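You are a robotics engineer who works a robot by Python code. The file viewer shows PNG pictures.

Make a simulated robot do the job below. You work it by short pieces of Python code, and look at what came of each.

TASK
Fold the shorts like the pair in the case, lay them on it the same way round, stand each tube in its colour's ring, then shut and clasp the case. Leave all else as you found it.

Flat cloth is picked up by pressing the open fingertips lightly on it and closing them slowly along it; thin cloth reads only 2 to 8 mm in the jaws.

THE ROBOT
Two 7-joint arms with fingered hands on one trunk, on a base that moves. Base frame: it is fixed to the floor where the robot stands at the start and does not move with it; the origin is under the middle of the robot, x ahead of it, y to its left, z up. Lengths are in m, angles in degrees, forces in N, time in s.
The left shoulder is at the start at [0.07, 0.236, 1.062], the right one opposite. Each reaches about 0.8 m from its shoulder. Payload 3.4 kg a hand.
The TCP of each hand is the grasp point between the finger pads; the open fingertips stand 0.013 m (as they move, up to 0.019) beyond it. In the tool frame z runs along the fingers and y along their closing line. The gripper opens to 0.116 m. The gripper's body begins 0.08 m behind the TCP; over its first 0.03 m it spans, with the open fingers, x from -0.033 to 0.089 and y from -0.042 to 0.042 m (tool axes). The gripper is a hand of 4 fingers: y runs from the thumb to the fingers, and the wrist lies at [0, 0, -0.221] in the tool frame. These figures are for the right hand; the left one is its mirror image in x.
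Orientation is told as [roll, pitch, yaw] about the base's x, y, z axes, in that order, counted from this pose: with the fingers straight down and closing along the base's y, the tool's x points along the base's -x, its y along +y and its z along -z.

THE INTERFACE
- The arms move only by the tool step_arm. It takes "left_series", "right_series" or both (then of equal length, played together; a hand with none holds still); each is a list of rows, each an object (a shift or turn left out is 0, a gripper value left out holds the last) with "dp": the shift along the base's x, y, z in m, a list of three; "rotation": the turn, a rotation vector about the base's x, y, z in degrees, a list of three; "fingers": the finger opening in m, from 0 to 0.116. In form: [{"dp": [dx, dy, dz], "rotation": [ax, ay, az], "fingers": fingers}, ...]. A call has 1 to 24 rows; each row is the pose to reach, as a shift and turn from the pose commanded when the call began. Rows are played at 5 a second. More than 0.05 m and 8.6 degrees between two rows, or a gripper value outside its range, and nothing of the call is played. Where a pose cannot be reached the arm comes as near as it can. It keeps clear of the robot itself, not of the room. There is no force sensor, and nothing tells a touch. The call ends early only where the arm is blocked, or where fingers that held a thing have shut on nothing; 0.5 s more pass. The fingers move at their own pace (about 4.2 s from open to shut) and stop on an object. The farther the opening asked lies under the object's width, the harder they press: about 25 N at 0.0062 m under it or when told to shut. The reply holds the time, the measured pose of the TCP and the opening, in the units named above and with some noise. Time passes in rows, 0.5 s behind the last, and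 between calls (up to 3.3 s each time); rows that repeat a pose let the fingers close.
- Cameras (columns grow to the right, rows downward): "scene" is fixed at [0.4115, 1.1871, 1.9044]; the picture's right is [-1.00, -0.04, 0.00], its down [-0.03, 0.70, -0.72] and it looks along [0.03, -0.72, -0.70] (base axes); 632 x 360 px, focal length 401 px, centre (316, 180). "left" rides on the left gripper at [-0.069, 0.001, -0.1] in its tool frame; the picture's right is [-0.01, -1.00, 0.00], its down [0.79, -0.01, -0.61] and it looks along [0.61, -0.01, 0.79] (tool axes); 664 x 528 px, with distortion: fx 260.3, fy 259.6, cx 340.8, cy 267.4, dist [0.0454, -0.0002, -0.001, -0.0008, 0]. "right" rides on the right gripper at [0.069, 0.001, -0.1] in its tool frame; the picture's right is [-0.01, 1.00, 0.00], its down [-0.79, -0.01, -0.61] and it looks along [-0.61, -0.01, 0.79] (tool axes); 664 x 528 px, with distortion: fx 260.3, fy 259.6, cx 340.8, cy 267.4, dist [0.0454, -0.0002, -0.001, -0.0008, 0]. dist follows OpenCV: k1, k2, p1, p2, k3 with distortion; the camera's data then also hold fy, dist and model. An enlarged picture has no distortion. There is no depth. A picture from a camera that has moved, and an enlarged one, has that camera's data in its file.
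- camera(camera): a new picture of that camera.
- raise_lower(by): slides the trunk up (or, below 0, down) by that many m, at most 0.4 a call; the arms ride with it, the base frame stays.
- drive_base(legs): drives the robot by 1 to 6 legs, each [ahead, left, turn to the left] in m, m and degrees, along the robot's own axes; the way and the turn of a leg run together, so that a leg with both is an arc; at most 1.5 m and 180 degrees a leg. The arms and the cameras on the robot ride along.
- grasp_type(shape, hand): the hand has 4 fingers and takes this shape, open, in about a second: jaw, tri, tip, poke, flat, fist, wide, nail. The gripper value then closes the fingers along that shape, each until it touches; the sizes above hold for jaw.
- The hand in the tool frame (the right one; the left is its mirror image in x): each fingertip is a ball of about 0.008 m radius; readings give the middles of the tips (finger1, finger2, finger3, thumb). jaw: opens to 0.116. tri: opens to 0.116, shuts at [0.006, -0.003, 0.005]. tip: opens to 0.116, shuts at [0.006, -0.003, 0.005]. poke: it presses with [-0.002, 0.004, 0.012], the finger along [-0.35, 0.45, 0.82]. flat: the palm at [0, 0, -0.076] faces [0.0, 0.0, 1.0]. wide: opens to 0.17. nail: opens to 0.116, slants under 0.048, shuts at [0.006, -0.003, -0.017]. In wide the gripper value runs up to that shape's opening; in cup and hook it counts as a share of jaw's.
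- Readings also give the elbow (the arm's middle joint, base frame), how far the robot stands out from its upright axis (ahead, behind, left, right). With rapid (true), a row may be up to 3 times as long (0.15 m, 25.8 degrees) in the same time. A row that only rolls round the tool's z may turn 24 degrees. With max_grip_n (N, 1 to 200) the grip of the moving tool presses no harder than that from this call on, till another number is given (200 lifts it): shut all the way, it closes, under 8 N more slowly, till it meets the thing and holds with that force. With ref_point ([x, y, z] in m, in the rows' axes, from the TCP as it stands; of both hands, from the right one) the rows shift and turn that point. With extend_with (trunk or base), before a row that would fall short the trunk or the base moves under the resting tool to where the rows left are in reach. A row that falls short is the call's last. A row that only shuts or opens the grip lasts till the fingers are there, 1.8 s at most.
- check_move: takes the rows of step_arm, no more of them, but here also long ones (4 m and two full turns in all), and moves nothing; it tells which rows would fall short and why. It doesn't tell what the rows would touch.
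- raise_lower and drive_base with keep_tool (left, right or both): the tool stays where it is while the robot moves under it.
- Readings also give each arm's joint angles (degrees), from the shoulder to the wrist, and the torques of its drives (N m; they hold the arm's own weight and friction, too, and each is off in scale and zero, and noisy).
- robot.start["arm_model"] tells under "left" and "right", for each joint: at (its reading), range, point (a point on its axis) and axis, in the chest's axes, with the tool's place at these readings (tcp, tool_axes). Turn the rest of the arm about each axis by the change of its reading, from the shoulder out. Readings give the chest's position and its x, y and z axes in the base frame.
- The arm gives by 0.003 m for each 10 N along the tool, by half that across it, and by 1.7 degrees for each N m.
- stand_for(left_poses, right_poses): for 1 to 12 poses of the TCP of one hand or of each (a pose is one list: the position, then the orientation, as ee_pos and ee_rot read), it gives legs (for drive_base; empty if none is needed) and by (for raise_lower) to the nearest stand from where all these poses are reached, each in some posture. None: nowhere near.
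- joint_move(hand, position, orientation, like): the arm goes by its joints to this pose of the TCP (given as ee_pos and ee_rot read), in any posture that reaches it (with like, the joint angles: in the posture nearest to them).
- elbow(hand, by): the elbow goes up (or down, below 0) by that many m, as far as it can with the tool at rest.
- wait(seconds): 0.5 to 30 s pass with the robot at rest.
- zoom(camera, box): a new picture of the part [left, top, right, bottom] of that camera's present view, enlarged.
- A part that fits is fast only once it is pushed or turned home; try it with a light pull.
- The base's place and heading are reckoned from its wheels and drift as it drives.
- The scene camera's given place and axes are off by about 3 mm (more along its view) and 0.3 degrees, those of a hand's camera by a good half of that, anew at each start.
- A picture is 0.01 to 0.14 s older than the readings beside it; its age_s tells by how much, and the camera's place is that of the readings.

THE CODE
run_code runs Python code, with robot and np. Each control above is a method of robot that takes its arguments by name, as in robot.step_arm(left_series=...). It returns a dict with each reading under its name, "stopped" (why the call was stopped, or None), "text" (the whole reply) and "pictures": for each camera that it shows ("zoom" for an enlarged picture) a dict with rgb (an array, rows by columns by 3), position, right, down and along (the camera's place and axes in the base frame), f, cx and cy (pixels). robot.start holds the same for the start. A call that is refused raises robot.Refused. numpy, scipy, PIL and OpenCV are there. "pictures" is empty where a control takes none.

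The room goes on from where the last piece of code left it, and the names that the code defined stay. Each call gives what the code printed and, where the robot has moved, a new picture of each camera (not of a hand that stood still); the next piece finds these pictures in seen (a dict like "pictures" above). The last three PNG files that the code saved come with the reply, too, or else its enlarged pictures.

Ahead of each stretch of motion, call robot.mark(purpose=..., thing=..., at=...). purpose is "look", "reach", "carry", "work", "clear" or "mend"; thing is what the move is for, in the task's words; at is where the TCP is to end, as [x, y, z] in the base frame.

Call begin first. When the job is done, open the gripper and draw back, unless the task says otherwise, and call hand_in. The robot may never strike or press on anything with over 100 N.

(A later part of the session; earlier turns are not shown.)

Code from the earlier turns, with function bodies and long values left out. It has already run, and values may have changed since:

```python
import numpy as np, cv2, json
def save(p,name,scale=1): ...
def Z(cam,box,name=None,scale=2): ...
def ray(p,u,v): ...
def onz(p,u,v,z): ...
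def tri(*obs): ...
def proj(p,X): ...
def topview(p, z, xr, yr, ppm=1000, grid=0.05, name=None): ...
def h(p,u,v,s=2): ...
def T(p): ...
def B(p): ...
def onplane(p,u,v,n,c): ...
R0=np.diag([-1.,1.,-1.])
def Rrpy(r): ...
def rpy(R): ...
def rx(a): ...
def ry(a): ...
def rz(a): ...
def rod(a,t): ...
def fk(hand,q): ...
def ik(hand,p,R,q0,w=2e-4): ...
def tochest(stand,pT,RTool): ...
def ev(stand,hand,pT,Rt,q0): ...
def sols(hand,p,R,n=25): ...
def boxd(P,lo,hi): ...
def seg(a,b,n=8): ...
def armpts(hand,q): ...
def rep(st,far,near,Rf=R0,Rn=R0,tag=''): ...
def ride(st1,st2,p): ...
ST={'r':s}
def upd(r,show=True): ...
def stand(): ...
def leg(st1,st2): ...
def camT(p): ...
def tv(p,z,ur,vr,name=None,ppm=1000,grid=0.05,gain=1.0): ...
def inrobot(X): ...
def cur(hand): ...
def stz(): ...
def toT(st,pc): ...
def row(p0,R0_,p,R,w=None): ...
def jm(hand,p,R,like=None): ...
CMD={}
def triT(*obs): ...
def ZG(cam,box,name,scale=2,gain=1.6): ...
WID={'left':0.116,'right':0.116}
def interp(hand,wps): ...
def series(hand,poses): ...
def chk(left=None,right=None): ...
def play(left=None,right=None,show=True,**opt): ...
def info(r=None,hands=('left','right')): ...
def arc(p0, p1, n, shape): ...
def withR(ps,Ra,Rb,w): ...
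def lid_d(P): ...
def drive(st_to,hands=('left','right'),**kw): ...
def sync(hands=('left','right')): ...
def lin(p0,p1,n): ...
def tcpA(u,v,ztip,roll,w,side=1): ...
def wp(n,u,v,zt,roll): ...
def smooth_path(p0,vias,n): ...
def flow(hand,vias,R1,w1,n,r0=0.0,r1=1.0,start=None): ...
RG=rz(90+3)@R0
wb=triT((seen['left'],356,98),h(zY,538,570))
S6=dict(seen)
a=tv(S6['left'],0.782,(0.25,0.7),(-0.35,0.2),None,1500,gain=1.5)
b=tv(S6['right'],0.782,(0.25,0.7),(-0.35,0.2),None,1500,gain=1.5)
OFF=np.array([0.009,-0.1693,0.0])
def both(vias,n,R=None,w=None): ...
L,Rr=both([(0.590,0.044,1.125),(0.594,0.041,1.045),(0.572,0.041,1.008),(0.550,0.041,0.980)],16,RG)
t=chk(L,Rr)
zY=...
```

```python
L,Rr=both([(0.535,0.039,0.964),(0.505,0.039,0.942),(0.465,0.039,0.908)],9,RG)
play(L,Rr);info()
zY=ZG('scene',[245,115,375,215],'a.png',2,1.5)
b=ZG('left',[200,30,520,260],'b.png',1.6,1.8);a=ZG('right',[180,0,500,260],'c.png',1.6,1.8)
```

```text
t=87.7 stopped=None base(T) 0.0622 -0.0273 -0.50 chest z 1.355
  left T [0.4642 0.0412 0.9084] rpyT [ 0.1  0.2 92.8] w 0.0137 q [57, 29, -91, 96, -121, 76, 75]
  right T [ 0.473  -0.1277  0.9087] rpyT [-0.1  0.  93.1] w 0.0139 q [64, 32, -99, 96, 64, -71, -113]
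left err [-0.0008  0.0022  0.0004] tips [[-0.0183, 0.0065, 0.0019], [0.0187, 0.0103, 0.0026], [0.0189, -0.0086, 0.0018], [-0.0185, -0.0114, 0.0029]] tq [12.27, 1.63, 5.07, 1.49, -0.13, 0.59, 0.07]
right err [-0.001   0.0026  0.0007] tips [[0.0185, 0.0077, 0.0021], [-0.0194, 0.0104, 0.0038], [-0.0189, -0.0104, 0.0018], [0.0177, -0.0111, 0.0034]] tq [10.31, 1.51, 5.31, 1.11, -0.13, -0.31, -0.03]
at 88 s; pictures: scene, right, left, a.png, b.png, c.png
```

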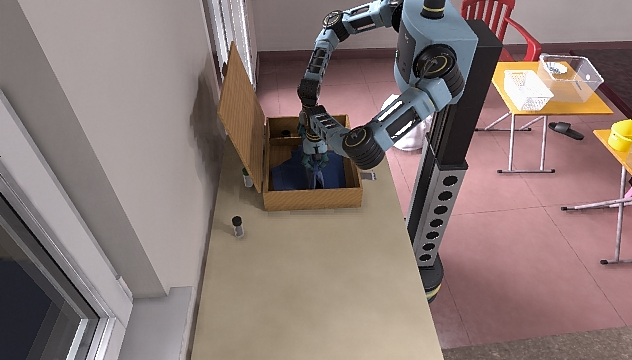

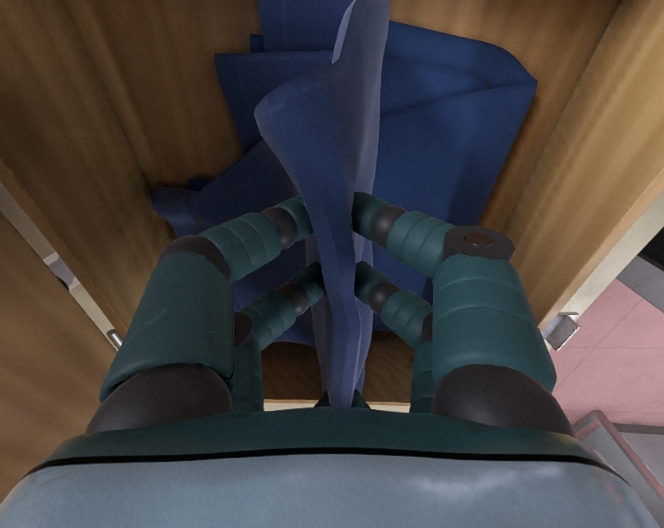

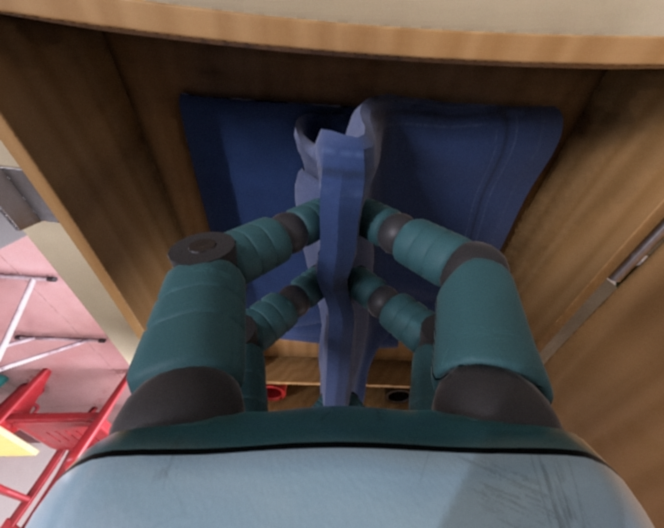

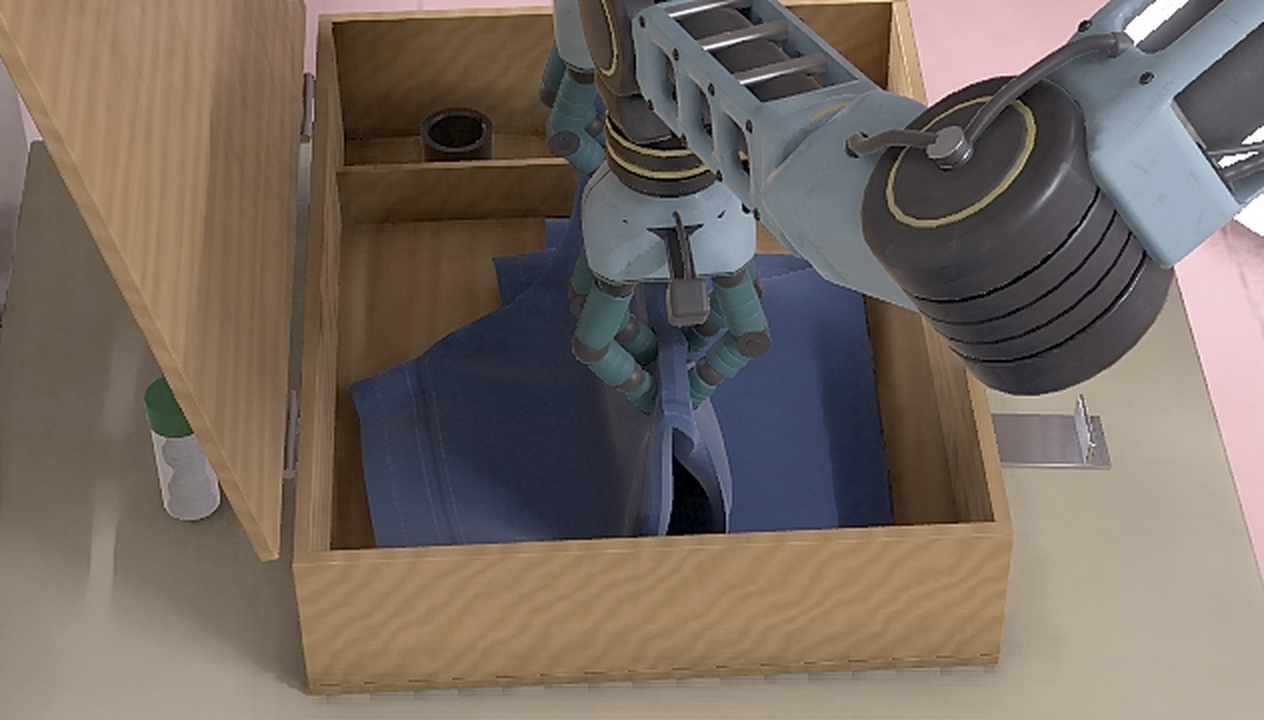

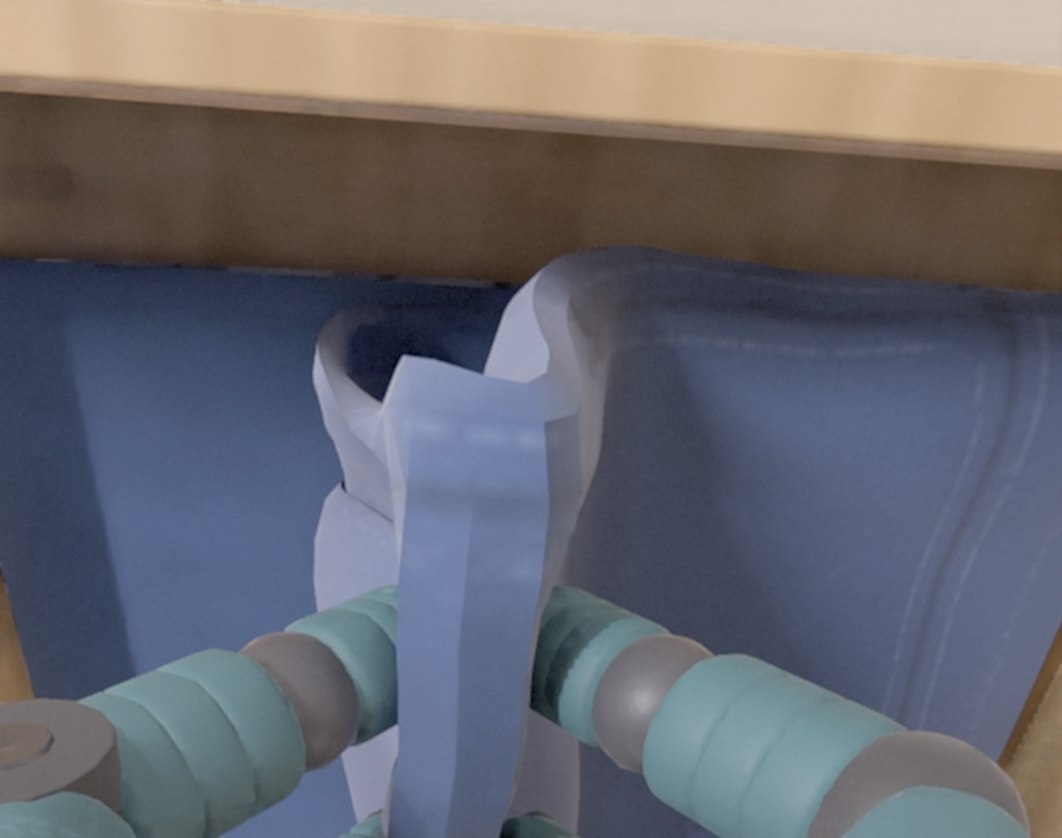

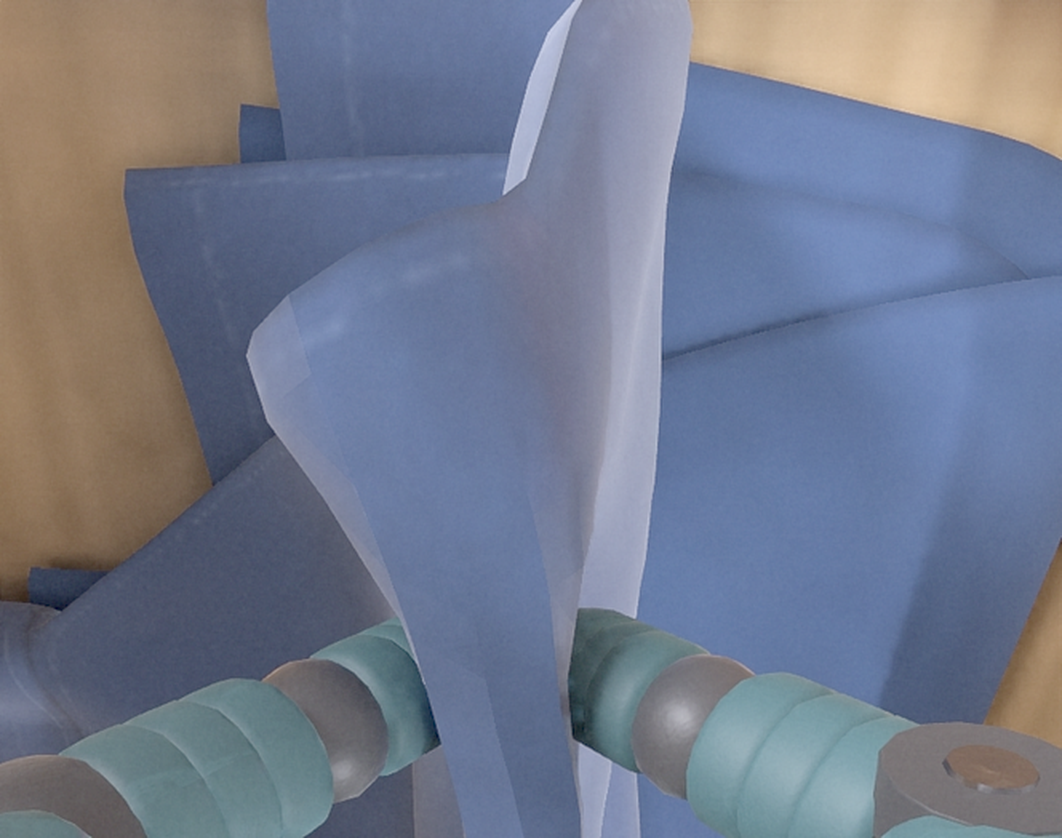

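```python
print(CMD['left'][0],CMD['right'][0],WID,ST['r']['clock'])
pl=robot.camera(camera='left')['pictures']['left'];pr=robot.camera(camera='right')['pictures']['right']
print(T(pl['position']),T(pr['position']))
a=tv(pl,0.786,(0.28,0.68),(-0.3,0.15),None,1500,gain=1.7);b=tv(pr,0.78,(0.28,0.68),(-0.3,0.15),None,1500,gain=1.7);c=tv(zY,0.786,(0.28,0.68),(-0.3,0.15),None,1500,gain=1.2)
save(np.hstack([a,b,c]),'e.png')
```

```text
[0.465 0.039 0.908] [ 0.474  -0.1303  0.908 ] {'left': np.float64(0.0), 'right': np.float64(0.0)} 87.7
[0.4607 0.1096 1.0084] [ 0.476  -0.196   1.0086]
at 88 s; pictures: none, as the robot has not moved
```

View /workdir/runs/start0/e.png

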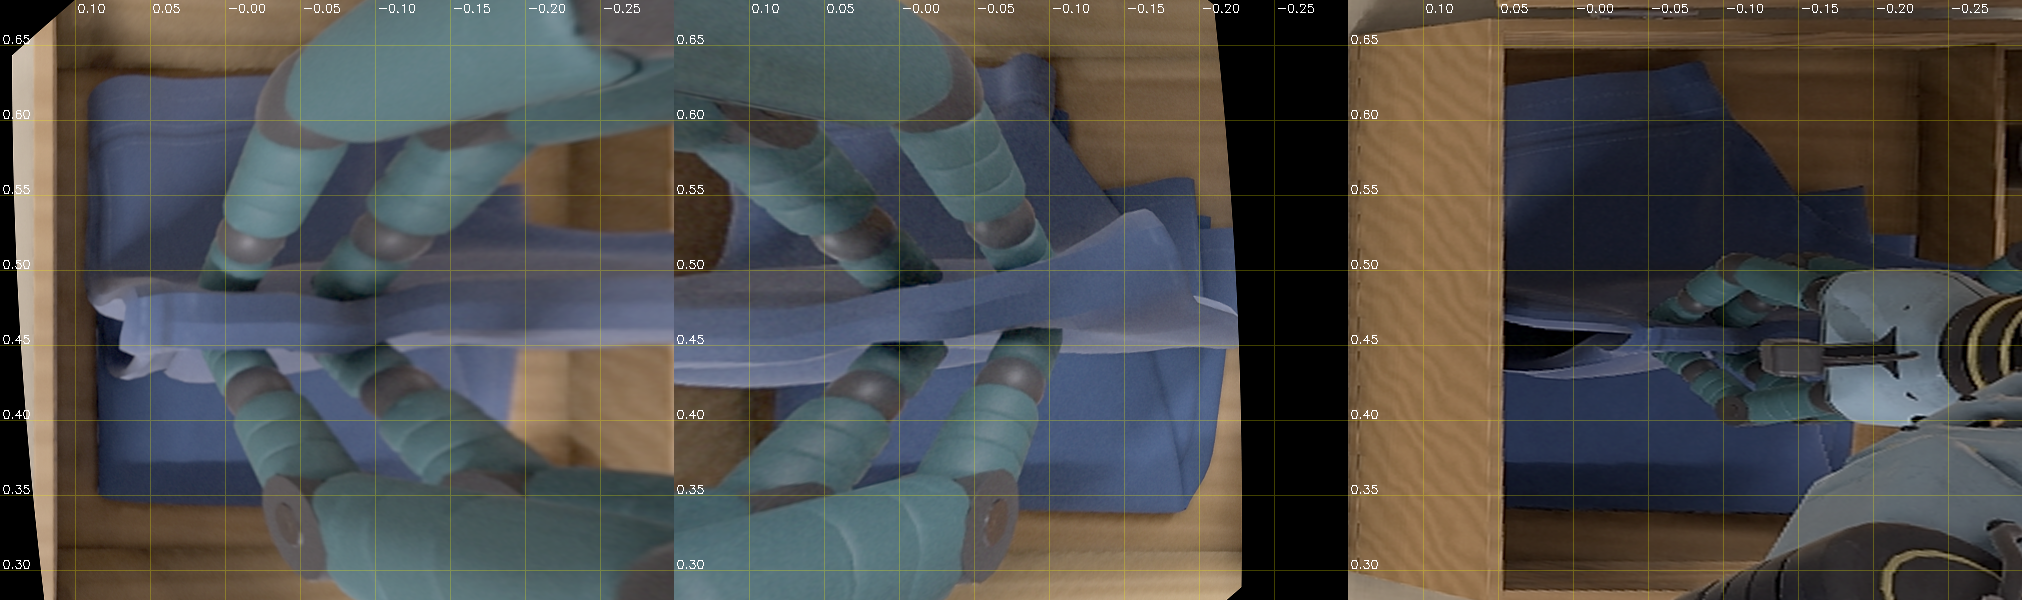

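```python
RF=rz(90)@R0
L=flow('left',[(0.425,0.039,0.872),(0.383,0.039,0.838)],RF,0,9)
Rr=flow('right',[(0.428,-0.1303,0.872),(0.381,-0.1303,0.838)],RF,0,9)
t=chk(L,Rr)
if 'short' not in t:
    play(L,Rr);info()
    zY=ZG('scene',[245,115,375,215],'a.png',2,1.5)
```

```text
every row is in reach
t=90.1 stopped=None base(T) 0.0622 -0.0273 -0.50 chest z 1.355
  left T [0.3819 0.0412 0.838 ] rpyT [ 0.1  0.3 90.2] w 0.0137 q [47, 29, -98, 99, -134, 70, 82]
  right T [ 0.3801 -0.1278  0.8385] rpyT [ 0.   0.  90.1] w 0.0139 q [54, 33, -106, 102, 49, -66, -98]
left err [-0.0011  0.0022  0.    ] tips [[-0.0183, 0.0065, 0.0019], [0.0187, 0.0103, 0.0026], [0.0189, -0.0086, 0.0018], [-0.0185, -0.0114, 0.0029]] tq [9.83, 0.39, 3.94, 1.62, -0.08, 0.49, 0.09]
right err [-0.0009  0.0025  0.0005] tips [[0.0185, 0.0077, 0.0021], [-0.0194, 0.0104, 0.0038], [-0.0189, -0.0104, 0.0018], [0.0177, -0.0111, 0.0034]] tq [7.92, 1.62, 4.27, 2.14, 0.01, -0.28, 0.01]
at 90 s; pictures: scene, right, left, a.png
```

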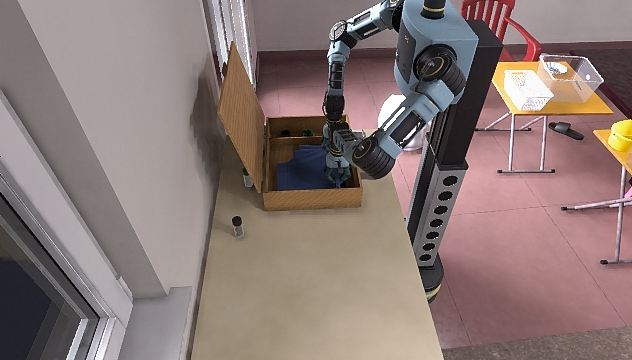

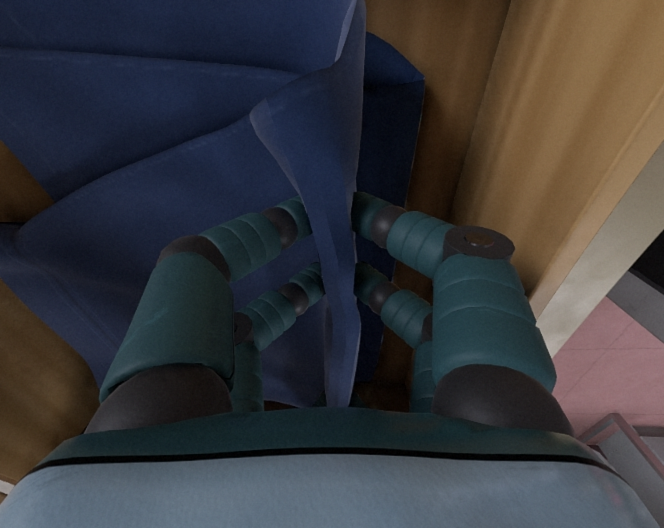

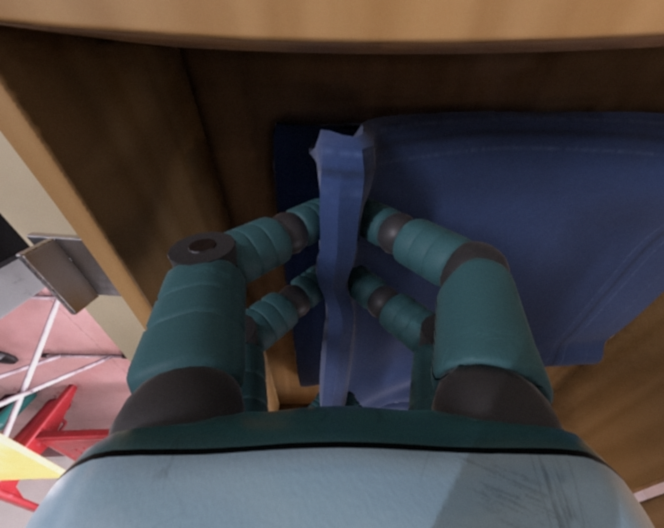

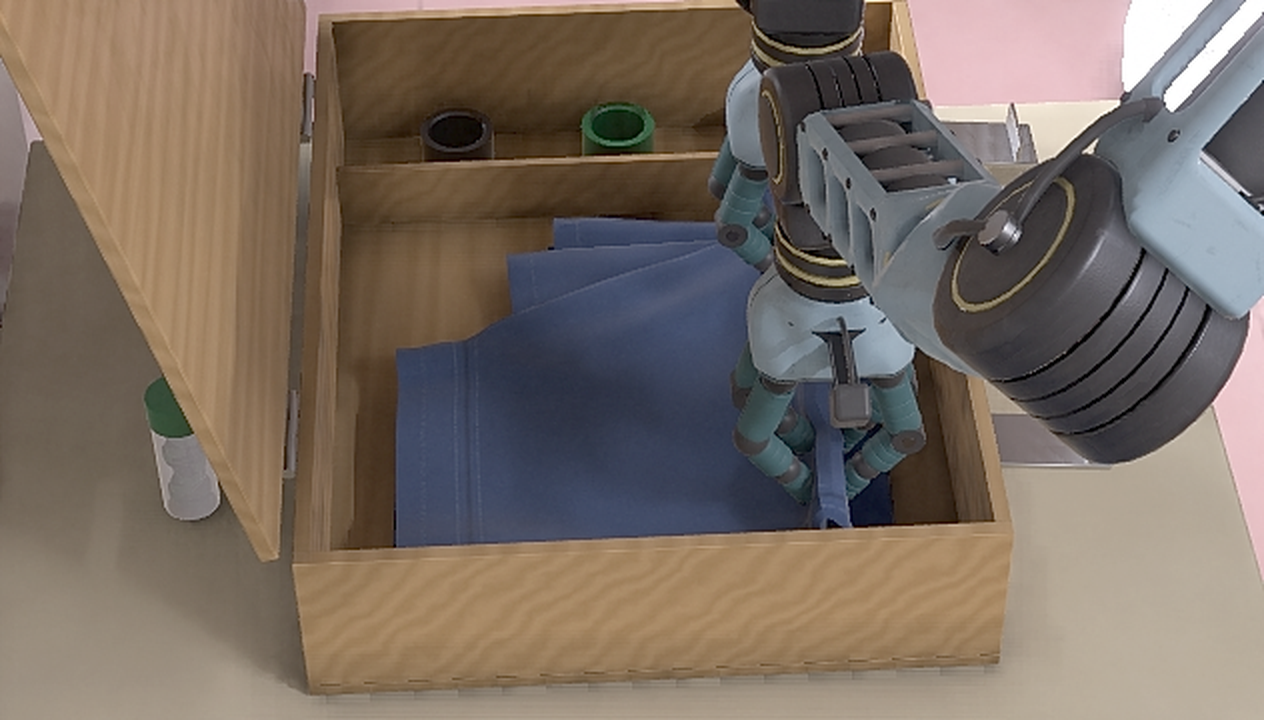

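```python
robot.mark(purpose='clear',thing='shorts',at=B((0.383,0.039,0.845)).tolist())
L=interp('left',[(12,CMD['left'][0]+[-0.002,0,0.002],None,0.068)]);Rr=interp('right',[(12,CMD['right'][0]+[0,0,0.002],None,0.068)])
play(L,Rr);info()
zY=ZG('scene',[245,115,375,215],'a.png',2,1.5)
```

```text
t=94.6 stopped=None base(T) 0.0622 -0.0273 -0.50 chest z 1.355
  left T [0.3804 0.0413 0.8399] rpyT [ 0.2  0.3 90.2] w 0.0683 q [48, 30, -98, 100, -134, 70, 82]
  right T [ 0.38   -0.1279  0.8401] rpyT [ 0.   0.  90.1] w 0.0688 q [54, 33, -106, 102, 49, -66, -97]
left err [-0.0006  0.0023 -0.0001] tips [[-0.0191, 0.0418, 0.0045], [0.0189, 0.0414, 0.0049], [0.0197, -0.042, 0.005], [-0.0195, -0.0413, 0.0045]] tq [10.03, -0.38, 4.51, 2.0, 0.02, 0.08, 0.04]
right err [-0.001   0.0024  0.0001] tips [[0.0186, 0.0426, 0.0049], [-0.0195, 0.042, 0.0047], [-0.0189, -0.0418, 0.0056], [0.0186, -0.0419, 0.0047]] tq [8.38, 0.37, 4.61, 2.48, -0.02, 0.0, 0.0]
at 95 s; pictures: scene, right, left, a.png
```

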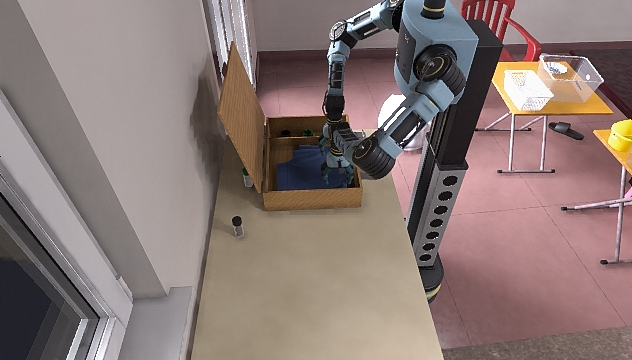

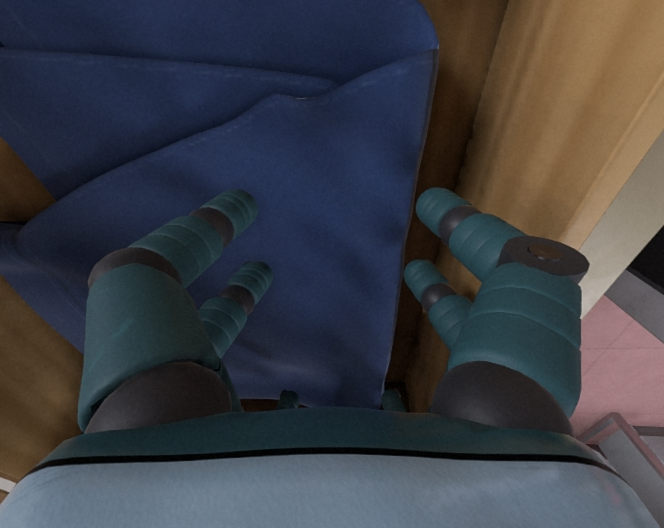

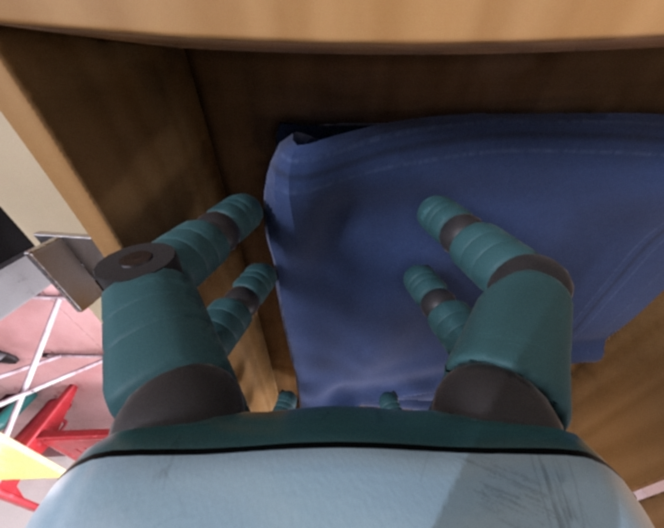

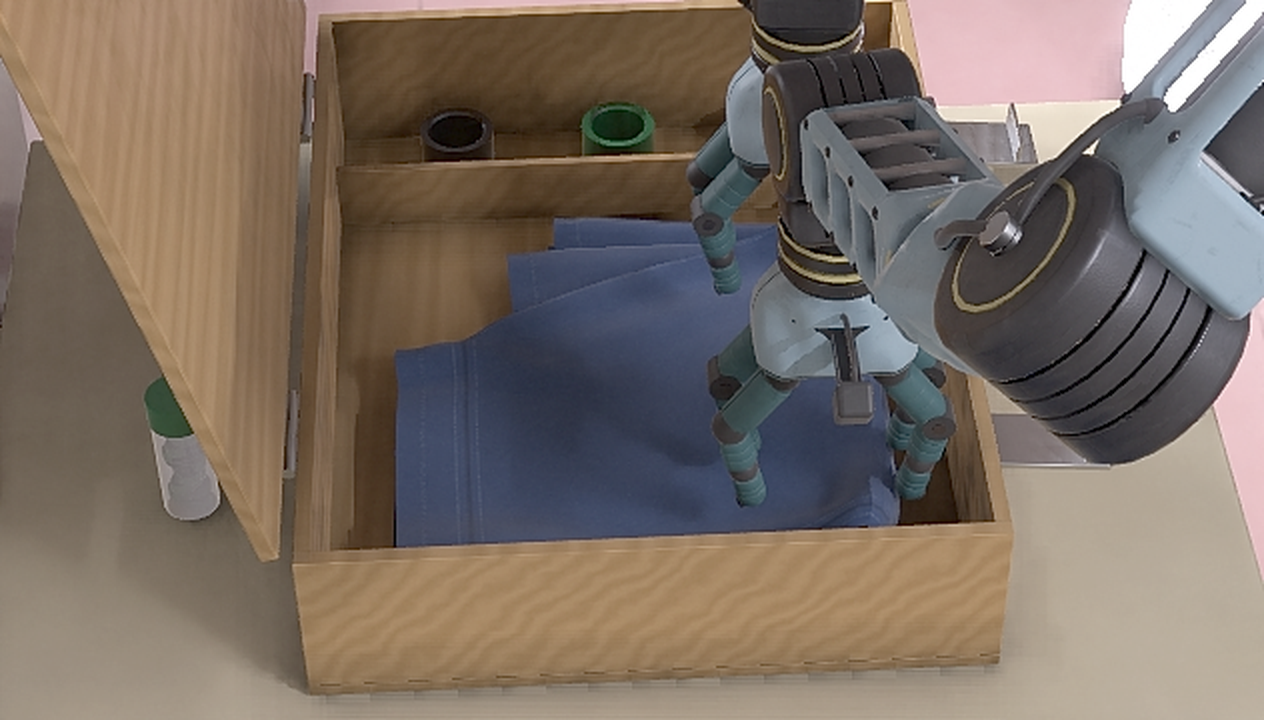

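```python
def Rs(az,el): return rz(az)@ry(-(90-el))@R0
def hand_pts(hand,p,R,w=0.055):
    """sphere model of a hand: (centre, radius)"""
    sx=1 if hand=='right' else -1;S=[]
    ky=0.037+0.22*w
    for x in(-0.019,0.019):
        for sy in(-1,1):
            S+=[((x,sy*(w/2+0.008),0.005),0.009),((x,sy*ky,-0.04),0.012),((x,sy*(ky+w/2+0.008)/2,-0.018),0.011)]
    for z in(-0.09,-0.115,-0.14):
        for x in(-0.018,0.018):
            for y in(-0.027,0.027): S.append(((x,y,z),0.018))
    S+=[((0,0,-0.17),0.042),((0,0,-0.221),0.06),((sx*0.072,0,-0.102),0.02),((-sx*0.048,0,-0.14),0.02)]
    return np.array([p+R@np.array(c) for c,_ in S]),np.array([r for _,r in S])
CASE=[((0.294,0.111,0.76),(0.658,0.122,0.861)),((0.294,-0.342,0.76),(0.658,-0.331,0.861)),((0.294,-0.342,0.76),(0.305,0.122,0.861)),((0.646,-0.342,0.76),(0.658,0.122,0.861)),((0.3,-0.254,0.76),(0.65,-0.247,0.811)),((0.33,-0.24,0.76),(0.61,0.09,0.803))]
def lid_d2(P):
    a=np.array([0.669,0.865]);b=np.array([0.757,1.216]);d=b-a;t=np.clip(((P[:,[0,2]]-a)@d)/(d@d),0,1.08)
    d2=((P[:,[0,2]]-(a+t[:,None]*d))**2).sum(1);dv=np.maximum(np.maximum(-0.342-P[:,1],P[:,1]-0.122),0)
    return np.sqrt(d2+dv**2)-0.005
def clear(hand,st,q,w=0.055,lid=True):
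    p,R,pts=fk(hand,q);P,r=hand_pts(hand,toT(st,p),rz(st[2])@R,w)
    A=np.array([toT(st,x) for x in np.vstack([seg(pts[1],pts[3],5),seg(pts[3],pts[5],8)])]);P=np.vstack([P,A]);r=np.r_[r,[0.055]*5,0.065,[0.05]*7]
    c=min((boxd(P,np.array(lo),np.array(hi))-r).min() for lo,hi in CASE)
    return dict(case=round(c,3),lid=round((lid_d2(P)-r).min(),3),wall=round((0.865-P[:,0]-r).min(),3),table=round((P[:,2]-r-0.76).min(),3))
poses=[('black',(0.747,0.2285,0.815),Rs(-70,22)),('bring',(0.574,-0.293,0.832),Rs(-85,22)),('gpre',(0.745,0.16,0.82),Rs(-95,22)),('green',(0.728,-0.026,0.815),Rs(-95,22)),('gring',(0.474,-0.293,0.832),Rs(-85,22))]
for st in [(0.11,0.15,-35,1.12),(0.11,0.12,-35,1.17),(0.11,0.18,-35,1.10)]:
    print(st)
    for nm,p,R in poses:
        pc,Rc=tochest(st,p,R);q,e=ik('left',pc,Rc,np.array([70,30,-70,60,-80,50,-20.]))
        print('  ',nm,'%.4f'%e,q.round(0),'elbow',toT(st,fk('left',q)[2][3]).round(2),clear('left',st,q))
```

```text
(0.11, 0.15, -35, 1.12)
   black 0.0000 [  48.   91.  -91.   89. -157.  -37.  -43.] elbow [0.47 0.52 1.1 ] {'case': np.float64(0.093), 'lid': np.float64(0.088), 'wall': np.float64(0.07), 'table': np.float64(0.027)}
   bring 0.0000 [  62.   16.  -86.   68. -137.   10.  -66.] elbow [0.52 0.2  1.  ] {'case': np.float64(0.004), 'lid': np.float64(0.032), 'wall': np.float64(0.233), 'table': np.float64(0.044)}
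   gpre 0.0120 [  13.   32.   22.   71.  -90.   90. -171.] elbow [0.45 0.39 0.91] {'case': np.float64(0.046), 'lid': np.float64(0.037), 'wall': np.float64(0.05), 'table': np.float64(0.035)}
   green 0.0000 [  83.   49. -125.   67. -157.  -42.  -34.] elbow [0.57 0.35 1.08] {'case': np.float64(0.012), 'lid': np.float64(0.005), 'wall': np.float64(0.059), 'table': np.float64(0.027)}
   gring 0.0000 [  43.   11.  -69.   83. -163.   27.  -61.] elbow [0.48 0.22 0.93] {'case': np.float64(0.004), 'lid': np.float64(0.132), 'wall': np.float64(0.324), 'table': np.float64(0.044)}
(0.11, 0.12, -35, 1.17)
   black 0.0000 [  46.   84.  -98.   77. -149.  -46.  -50.] elbow [0.49 0.47 1.13] {'case': np.float64(0.093), 'lid': np.float64(0.088), 'wall': np.float64(0.07), 'table': np.float64(0.027)}
   bring 0.0000 [  54.   18.  -83.   68. -138.    5.  -71.] elbow [0.52 0.2  1.02] {'case': np.float64(0.004), 'lid': np.float64(0.032), 'wall': np.float64(0.233), 'table': np.float64(0.044)}
   gpre 0.0365 [   7.   33.   21.   70.  -90.   86. -171.] elbow [0.44 0.37 0.95] {'case': np.float64(0.039), 'lid': np.float64(0.026), 'wall': np.float64(0.063), 'table': np.float64(0.043)}
   green 0.0000 [  76.   47. -126.   59. -151.  -48.  -41.] elbow [0.57 0.31 1.1 ] {'case': np.float64(0.012), 'lid': np.float64(0.005), 'wall': np.float64(0.059), 'table': np.float64(0.027)}
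   gring 0.0000 [  32.   13.  -63.   83. -163.   22.  -72.] elbow [0.45 0.21 0.95] {'case': np.float64(0.004), 'lid': np.float64(0.132), 'wall': np.float64(0.333), 'table': np.float64(0.044)}
(0.11, 0.18, -35, 1.1)
   black 0.0000 [  50.   91.  -88.   94. -160.  -31.  -38.] elbow [0.47 0.55 1.09] {'case': np.float64(0.093), 'lid': np.float64(0.088), 'wall': np.float64(0.07), 'table': np.float64(0.027)}
   bring 0.0000 [  69.   10.  -92.   61. -130.    8.  -65.] elbow [0.52 0.2  1.  ] {'case': np.float64(0.004), 'lid': np.float64(0.032), 'wall': np.float64(0.233), 'table': np.float64(0.044)}
   gpre 0.0001 [  16.   31.   18.   71.  -90.   89. -171.] elbow [0.46 0.4  0.89] {'case': np.float64(0.049), 'lid': np.float64(0.043), 'wall': np.float64(0.042), 'table': np.float64(0.032)}
   green 0.0000 [  87.   45. -127.   67. -155.  -39.  -31.] elbow [0.57 0.36 1.07] {'case': np.float64(0.012), 'lid': np.float64(0.005), 'wall': np.float64(0.059), 'table': np.float64(0.027)}
   gring 0.0000 [  53.    8.  -77.   77. -163.   25.  -50.] elbow [0.49 0.21 0.94] {'case': np.float64(0.004), 'lid': np.float64(0.132), 'wall': np.float64(0.309), 'table': np.float64(0.044)}
at 95 s; pictures: none, as the robot has not moved
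```

```python
def family(hand,st,p,R):
    pc,Rc=tochest(st,p,R);out=[]
    for m,q,el in sols(hand,pc,Rc,40):
        if m>6 and q[0]>0 and q[1]<100 and q[2]*1<20 and not any(np.abs(q-o).max()<14 for o in out): out.append(q)
    return sorted(out,key=lambda q:(q[4]>0,q[2]))
st4=(0.11,0.16,-35,1.13)
for nm,p,R in poses:
    print(nm)
    for q in family('left',st4,p,R): print('   ',q.round(0),'elbow',toT(st4,fk('left',q)[2][3]).round(2))
```

```text
black
    [  37.   89.  -81.   88. -156.  -36.  -44.] elbow [0.48 0.52 1.11]
    [ 51.  89. -94.  88.  25.  36. 135.] elbow [0.48 0.52 1.11]
    [  9.  88. -51.  88.  23.  36. 137.] elbow [0.48 0.52 1.1 ]
bring
    [  74.   11. -107.   63.  -37.   -6. -147.] elbow [0.53 0.19 1.05]
    [  64.   13.  -90.   63. -137.    7.  -63.] elbow [0.52 0.2  1.01]
    [  60.   12.  -83.   63. -127.    9.  -79.] elbow [0.51 0.2  1.  ]
    [  52.   10.  -69.   63. -121.   15.  -99.] elbow [0.5  0.21 0.97]
    [  40.    3.  -47.   63. -124.   26. -117.] elbow [0.46 0.2  0.93]
    [  33.   -6.  -30.   63. -131.   34. -130.] elbow [0.42 0.18 0.92]
    [ 68.  12. -97.  63.  15.  -5. 152.] elbow [0.53 0.19 1.02]
    [ 65.  13. -92.  63.  37.  -6. 125.] elbow [0.52 0.2  1.01]
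    [ 60.  12. -84.  63.  52.  -9. 103.] elbow [0.51 0.2  1.  ]
    [ 53.  11. -71.  63.  59. -14.  83.] elbow [0.5  0.21 0.97]
    [ 43.   5. -52.  63.  57. -23.  66.] elbow [0.47 0.2  0.94]
    [ 34.  -5. -31.  63.  49. -33.  51.] elbow [0.42 0.18 0.92]
gpre
    [ 60.  71. -94.  65.  -2.  59. 153.] elbow [0.53 0.46 1.07]
    [ 40.  69. -65.  65. -16.  60. 160.] elbow [0.51 0.47 1.05]
    [ 24.  65. -40.  65. 149. -63. -13.] elbow [0.5  0.47 1.02]
    [ 17.  60. -25.  65. 138. -66.  -8.] elbow [0.49 0.46 1.  ]
    [ 13.  51.  -7.  65. 121. -73.  -2.] elbow [0.48 0.45 0.96]
    [ 13.  40.   8.  65. 105. -81.   1.] elbow [0.46 0.42 0.94]
green
    [  83.   45. -128.   64. -151.  -42.  -36.] elbow [0.57 0.34 1.09]
    [  80.   46. -122.   64.   22.   41.  147.] elbow [0.57 0.35 1.08]
    [ 49.  48. -66.  64. 147. -43.  -5.] elbow [0.54 0.37 1.01]
    [ 34.  39. -35.  64. 118. -53.   7.] elbow [0.51 0.36 0.96]
    [ 29.  32. -20.  64. 103. -59.  10.] elbow [0.49 0.35 0.94]
    [ 27.  23.  -6.  64.  89. -67.  11.] elbow [0.48 0.32 0.92]
    [ 28.  10.  14.  64.  69. -79.   8.] elbow [0.46 0.27 0.91]
gring
    [  82.    6. -120.   79.  -19.  -26. -151.] elbow [0.52 0.16 1.08]
    [  33.    4.  -55.   79. -157.   28.  -84.] elbow [0.43 0.22 0.91]
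    [  26.   -2.  -45.   79. -155.   31.  -99.] elbow [0.4  0.21 0.89]
    [ 48.  10. -76.  79.  13. -23. 129.] elbow [0.48 0.21 0.95]
    [ 37.   6. -61.  79.  21. -26. 105.] elbow [0.45 0.22 0.92]
    [ 20.  -9. -35.  79.  26. -35.  67.] elbow [0.36 0.2  0.89]
at 95 s; pictures: none, as the robot has not moved
```

```python
sync();stn=stz()
LOOK=np.array([0.72,0.345,0.97]);RLOOK=Rs(-85,28)
OBS=np.array([0.31,-0.29,1.0]);ROBS=R0
dh=stn[2]-st4[2]
pL=ride(st4,stn,LOOK);pR=ride(st4,stn,OBS);print(pL,pR)
L=flow('left',[CMD['left'][0]+[0.004,0,0.075],(0.40,0.16,0.975),pL],rz(dh)@RLOOK,0.058,24,0.17)
Rr=flow('right',[CMD['right'][0]+[0.004,0,0.075],(0.42,-0.19,0.985),pR],rz(dh)@ROBS,0.068,24,0.17)
t=chk(L,Rr)
q=np.array(ST['r']['left_joint angles'])
for p,R,w_ in L[2::3]:
    q,e=ik('left',*tochest(stn,p,R),q);print(p.round(2),q.round(0),'%.4f'%e,clear('left',stn,q)['case'])
```

```text
[0.4601 0.4706 0.97  ] [ 0.4819 -0.2849  1.    ]
left hand would fall short: row 12, 13, 14, 15, 16, 17, 18, 19, 20, 21, 22, 23, 24 (row 12: joint 3, 5 at its end (1 is at the shoulder); short by 0.013 m and 4.0 degrees; another posture of the arm reaches the last pose; with extend_with the robot looks for a place from which the rows are in reach)
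[0.38 0.04 0.88] [  51.   32.  -97.  106. -131.   75.   83.] 0.0000 0.034
[0.39 0.04 0.92] [  57.   33. -100.  116. -135.   80.   80.] 0.0000 0.056
[0.39 0.1  0.96] [  64.   46. -108.  132. -148.   80.   68.] 0.0000 0.074
[0.4  0.18 0.97] [  84.   66. -132.  141. -163.   63.   50.] 0.0085 0.108
[0.42 0.26 0.97] [  98.  101. -146.  135. -163.   29.    0.] 0.0170 0.149
[0.43 0.34 0.97] [  88.  106. -139.  118. -163.   -4.  -24.] 0.0000 0.202
[0.45 0.41 0.97] [  78.   95. -131.   90. -163.  -37.  -35.] 0.0000 0.272
[0.46 0.47 0.97] [  64.   77. -130.   54. -154.  -71.  -50.] 0.0000 0.33
at 95 s; pictures: scene
```

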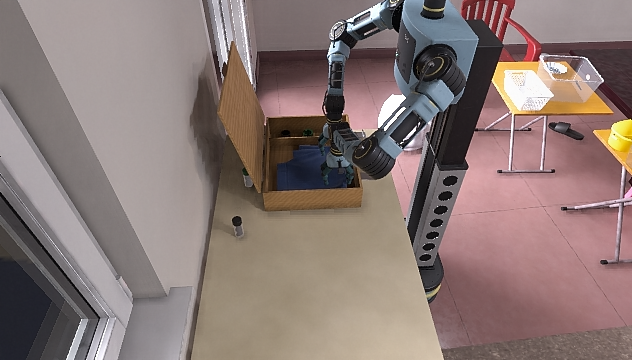

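```python
pL1=np.array([0.47,0.22,0.975])
L=flow('left',[CMD['left'][0]+[0.004,0,0.075],pL1],rz(70)@R0,0.058,14,0.3)
Rr=flow('right',[CMD['right'][0]+[0.004,0,0.075],pR],rz(dh)@ROBS,0.068,14,0.3)
t=chk(L,Rr)
pp=ride(stn,st4,pL1);RR=rz(-dh+70)@R0
q0,e=ik('left',*tochest(st4,pp,RR),np.array([75,40,-75,105,-100,95,60.]));print(pp,q0.round(0),e)
q1,e=ik('left',*tochest(st4,LOOK,RLOOK),np.array([51,89,-94,88,25,36,135.]));print(q1.round(0),e)
for t_ in np.linspace(0,1,7):
    q=q0+t_*(q1-q0);print(toT(st4,fk('left',q)[0]).round(2),clear('left',st4,q))
if 'short' not in t:
    robot.mark(purpose='clear',thing='shorts',at=B(pL1).tolist())
    play(L,Rr)
    zY=ZG('scene',[245,115,375,215],'a.png',2,1.5)
```

```text
every row is in reach
[0.5862 0.1328 0.975 ] [ 80.  64. -67. 119. -87. 105.  34.] 2.404242022850338e-07
[ 41. 110. -70.  85.  -3.  68. 164.] 4.1678008183762837e-07
[0.59 0.13 0.97] {'case': np.float64(0.1), 'lid': np.float64(0.057), 'wall': np.float64(0.2), 'table': np.float64(0.201)}
[0.57 0.16 0.95] {'case': np.float64(0.065), 'lid': np.float64(0.048), 'wall': np.float64(0.165), 'table': np.float64(0.159)}
[0.57 0.18 0.93] {'case': np.float64(0.059), 'lid': np.float64(0.053), 'wall': np.float64(0.125), 'table': np.float64(0.139)}
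[0.58 0.2  0.93] {'case': np.float64(0.086), 'lid': np.float64(0.089), 'wall': np.float64(0.098), 'table': np.float64(0.132)}
[0.61 0.23 0.94] {'case': np.float64(0.107), 'lid': np.float64(0.077), 'wall': np.float64(0.087), 'table': np.float64(0.135)}
[0.66 0.28 0.95] {'case': np.float64(0.161), 'lid': np.float64(0.116), 'wall': np.float64(0.089), 'table': np.float64(0.151)}
[0.72 0.34 0.97] {'case': np.float64(0.233), 'lid': np.float64(0.193), 'wall': np.float64(0.086), 'table': np.float64(0.182)}
t=98.8 stopped=None base(T) 0.0622 -0.0273 -0.50 chest z 1.355
  left T [0.4695 0.2194 0.9748] rpyT [-0.3  0.  70. ] w 0.0578 q [64, 63, -89, 113, -111, 74, 33]
  right T [ 0.4814 -0.2849  1.0002] rpyT [-0.1  0.2 34.4] w 0.0691 q [66, 62, -87, 111, 73, -78, -74]
at 99 s; pictures: scene, right, left, a.png
```

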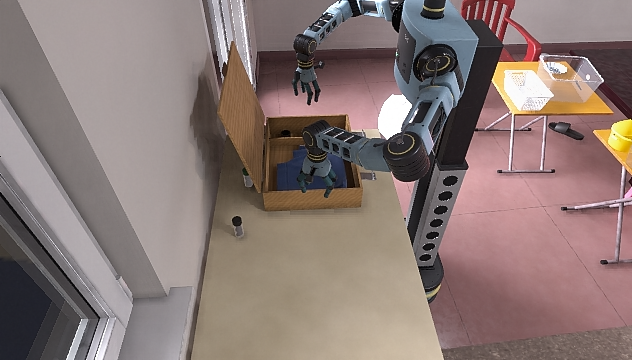

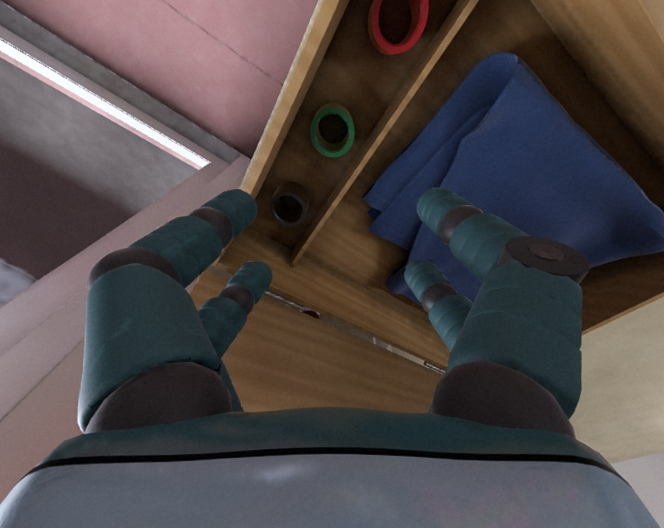

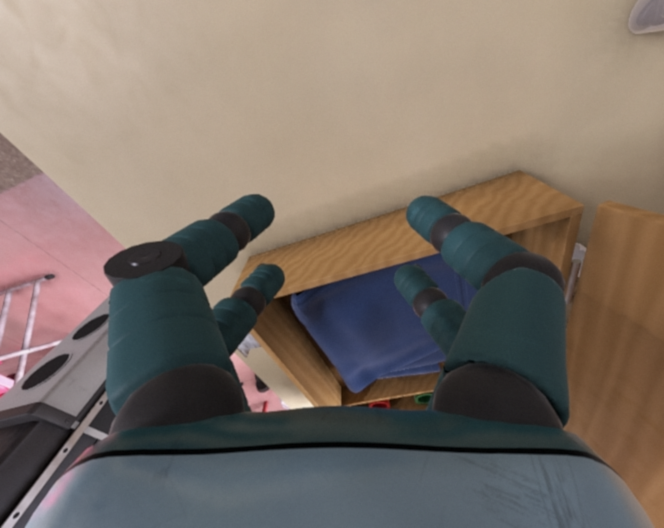

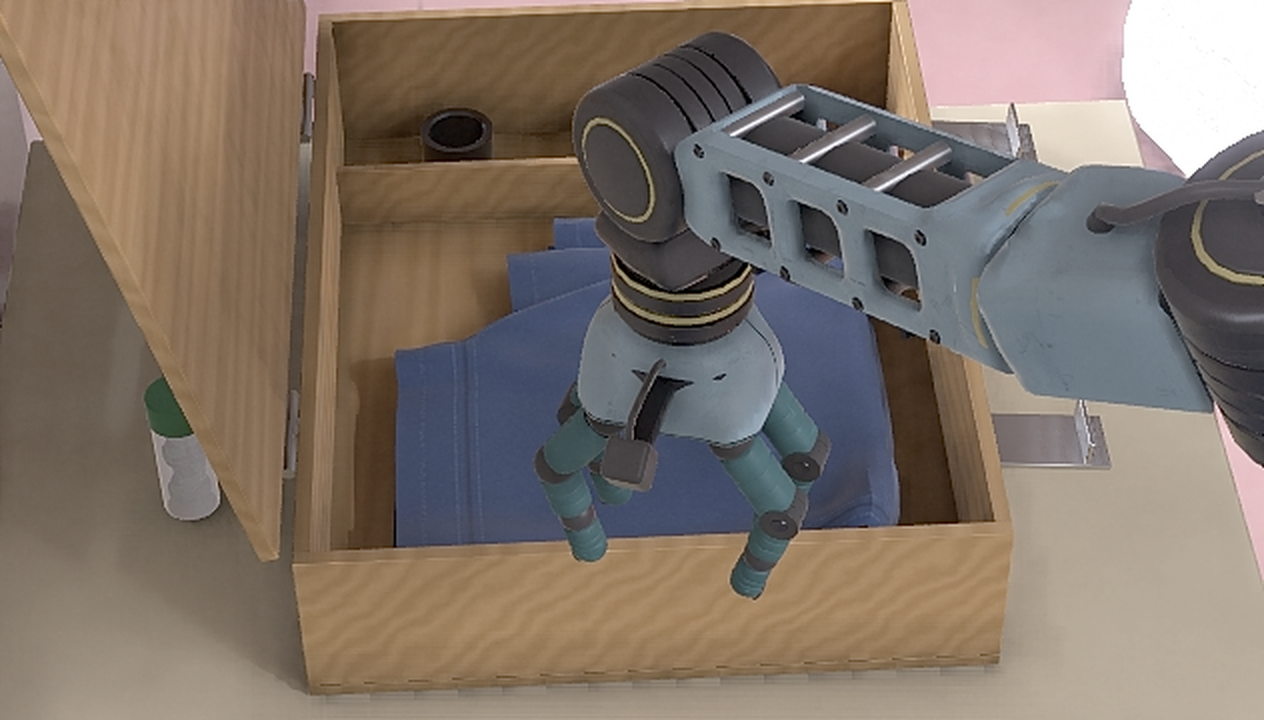

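```python
S7=dict(seen)
zr7=ZG('right',[255,85,375,240],'a.png',1.6,2.0)
tv(S7['right'],0.79,(0.28,0.68),(-0.36,0.15),'b.png',2000,gain=1.9)
tv(zr7,0.806,(0.44,0.61),(-0.335,-0.25),'c.png',6000,0.01,gain=2.3);
```

```text
at 99 s; pictures: a.png, b.png, c.png
```

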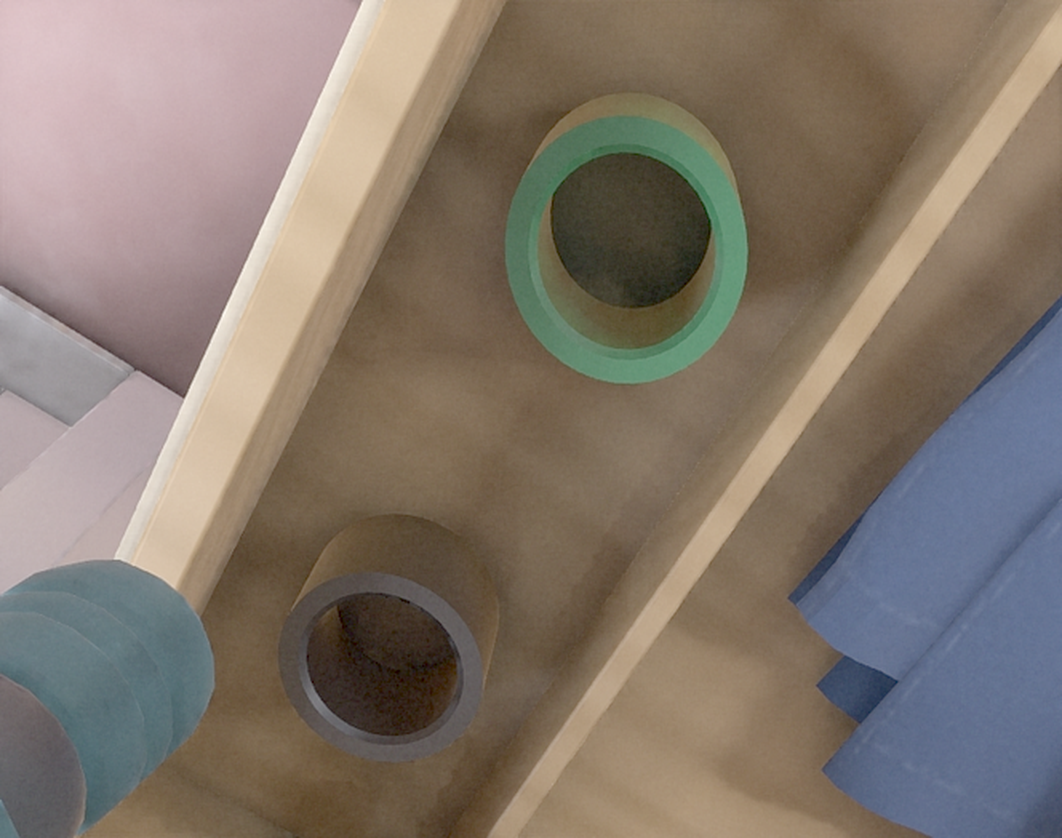

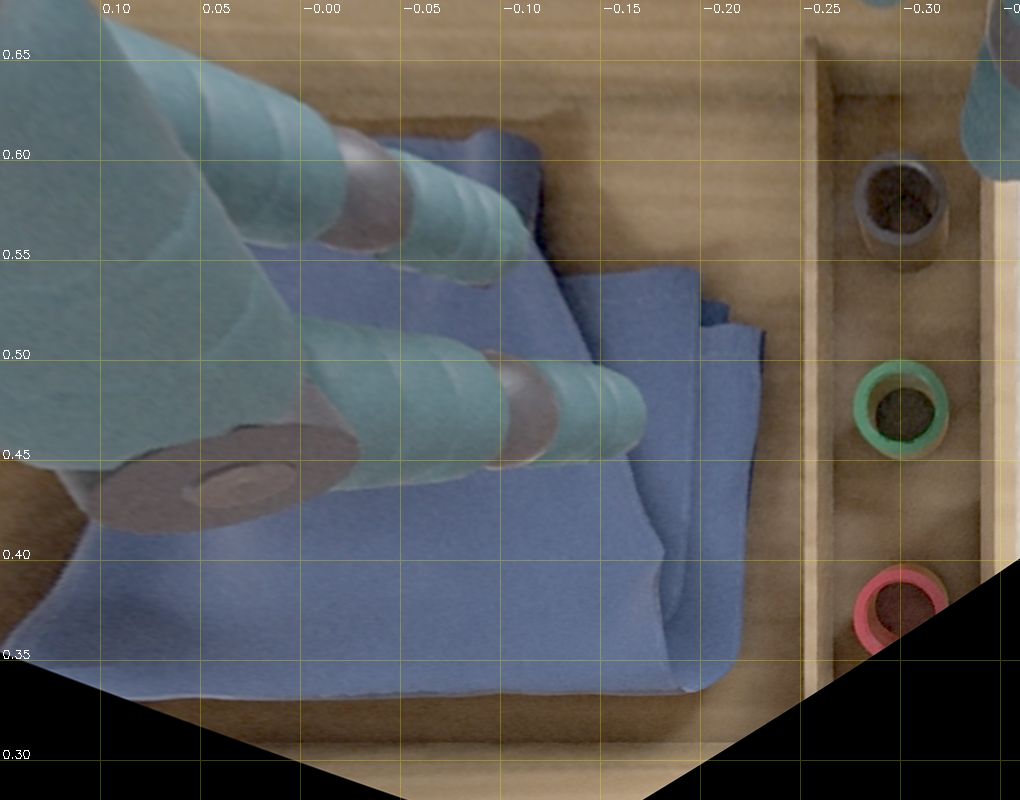

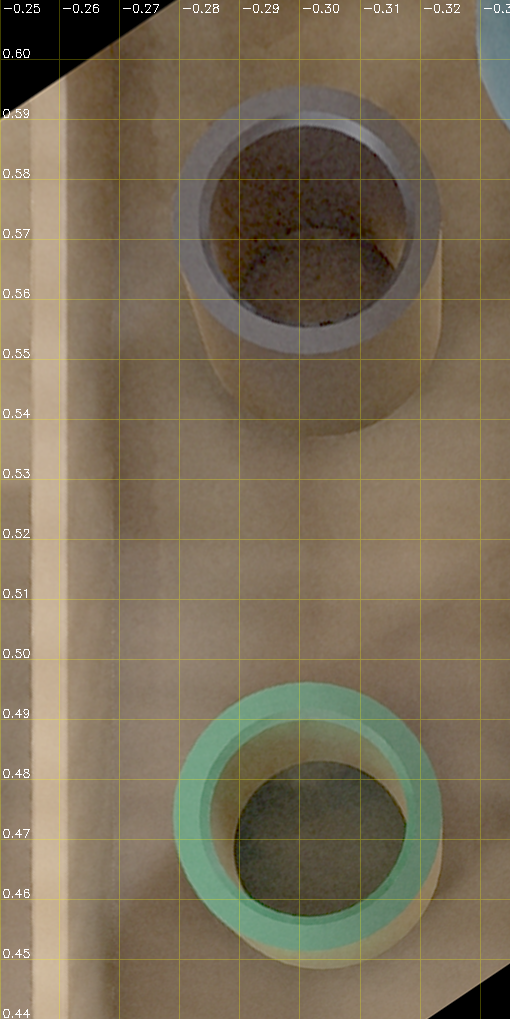

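```python
robot.mark(purpose='reach',thing='black tube',at=B(LOOK).tolist())
r=upd(robot.raise_lower(by=-0.225,keep_tool='both'));sync()
if not r['stopped']:
    drive((0.105,0.155,-35));sync()
```

```text
t=102.6 stopped=None base(T) 0.0622 -0.0273 -0.50 chest z 1.131
  left T [0.4696 0.2198 0.9754] rpyT [-0.2 -0.1 70. ] w 0.0578 q [88, 66, -75, 120, -84, 102, 35]
  right T [ 0.4822 -0.2848  1.001 ] rpyT [-0.2  0.1 34.4] w 0.0691 q [90, 63, -73, 114, 97, -106, -72]
t=104.8 stopped=None base(T) 0.1034 0.1547 -35.30 chest z 1.131
  left T [0.5801 0.1278 0.9751] rpyT [-0.2 -0.1 35.5] w 0.0578 q [88, 66, -75, 120, -84, 102, 35]
  right T [ 0.3046 -0.295   1.0002] rpyT [-0.1  0.1 -0.1] w 0.0691 q [90, 63, -73, 114, 97, -106, -72]
at 105 s; pictures: scene, right, left
```

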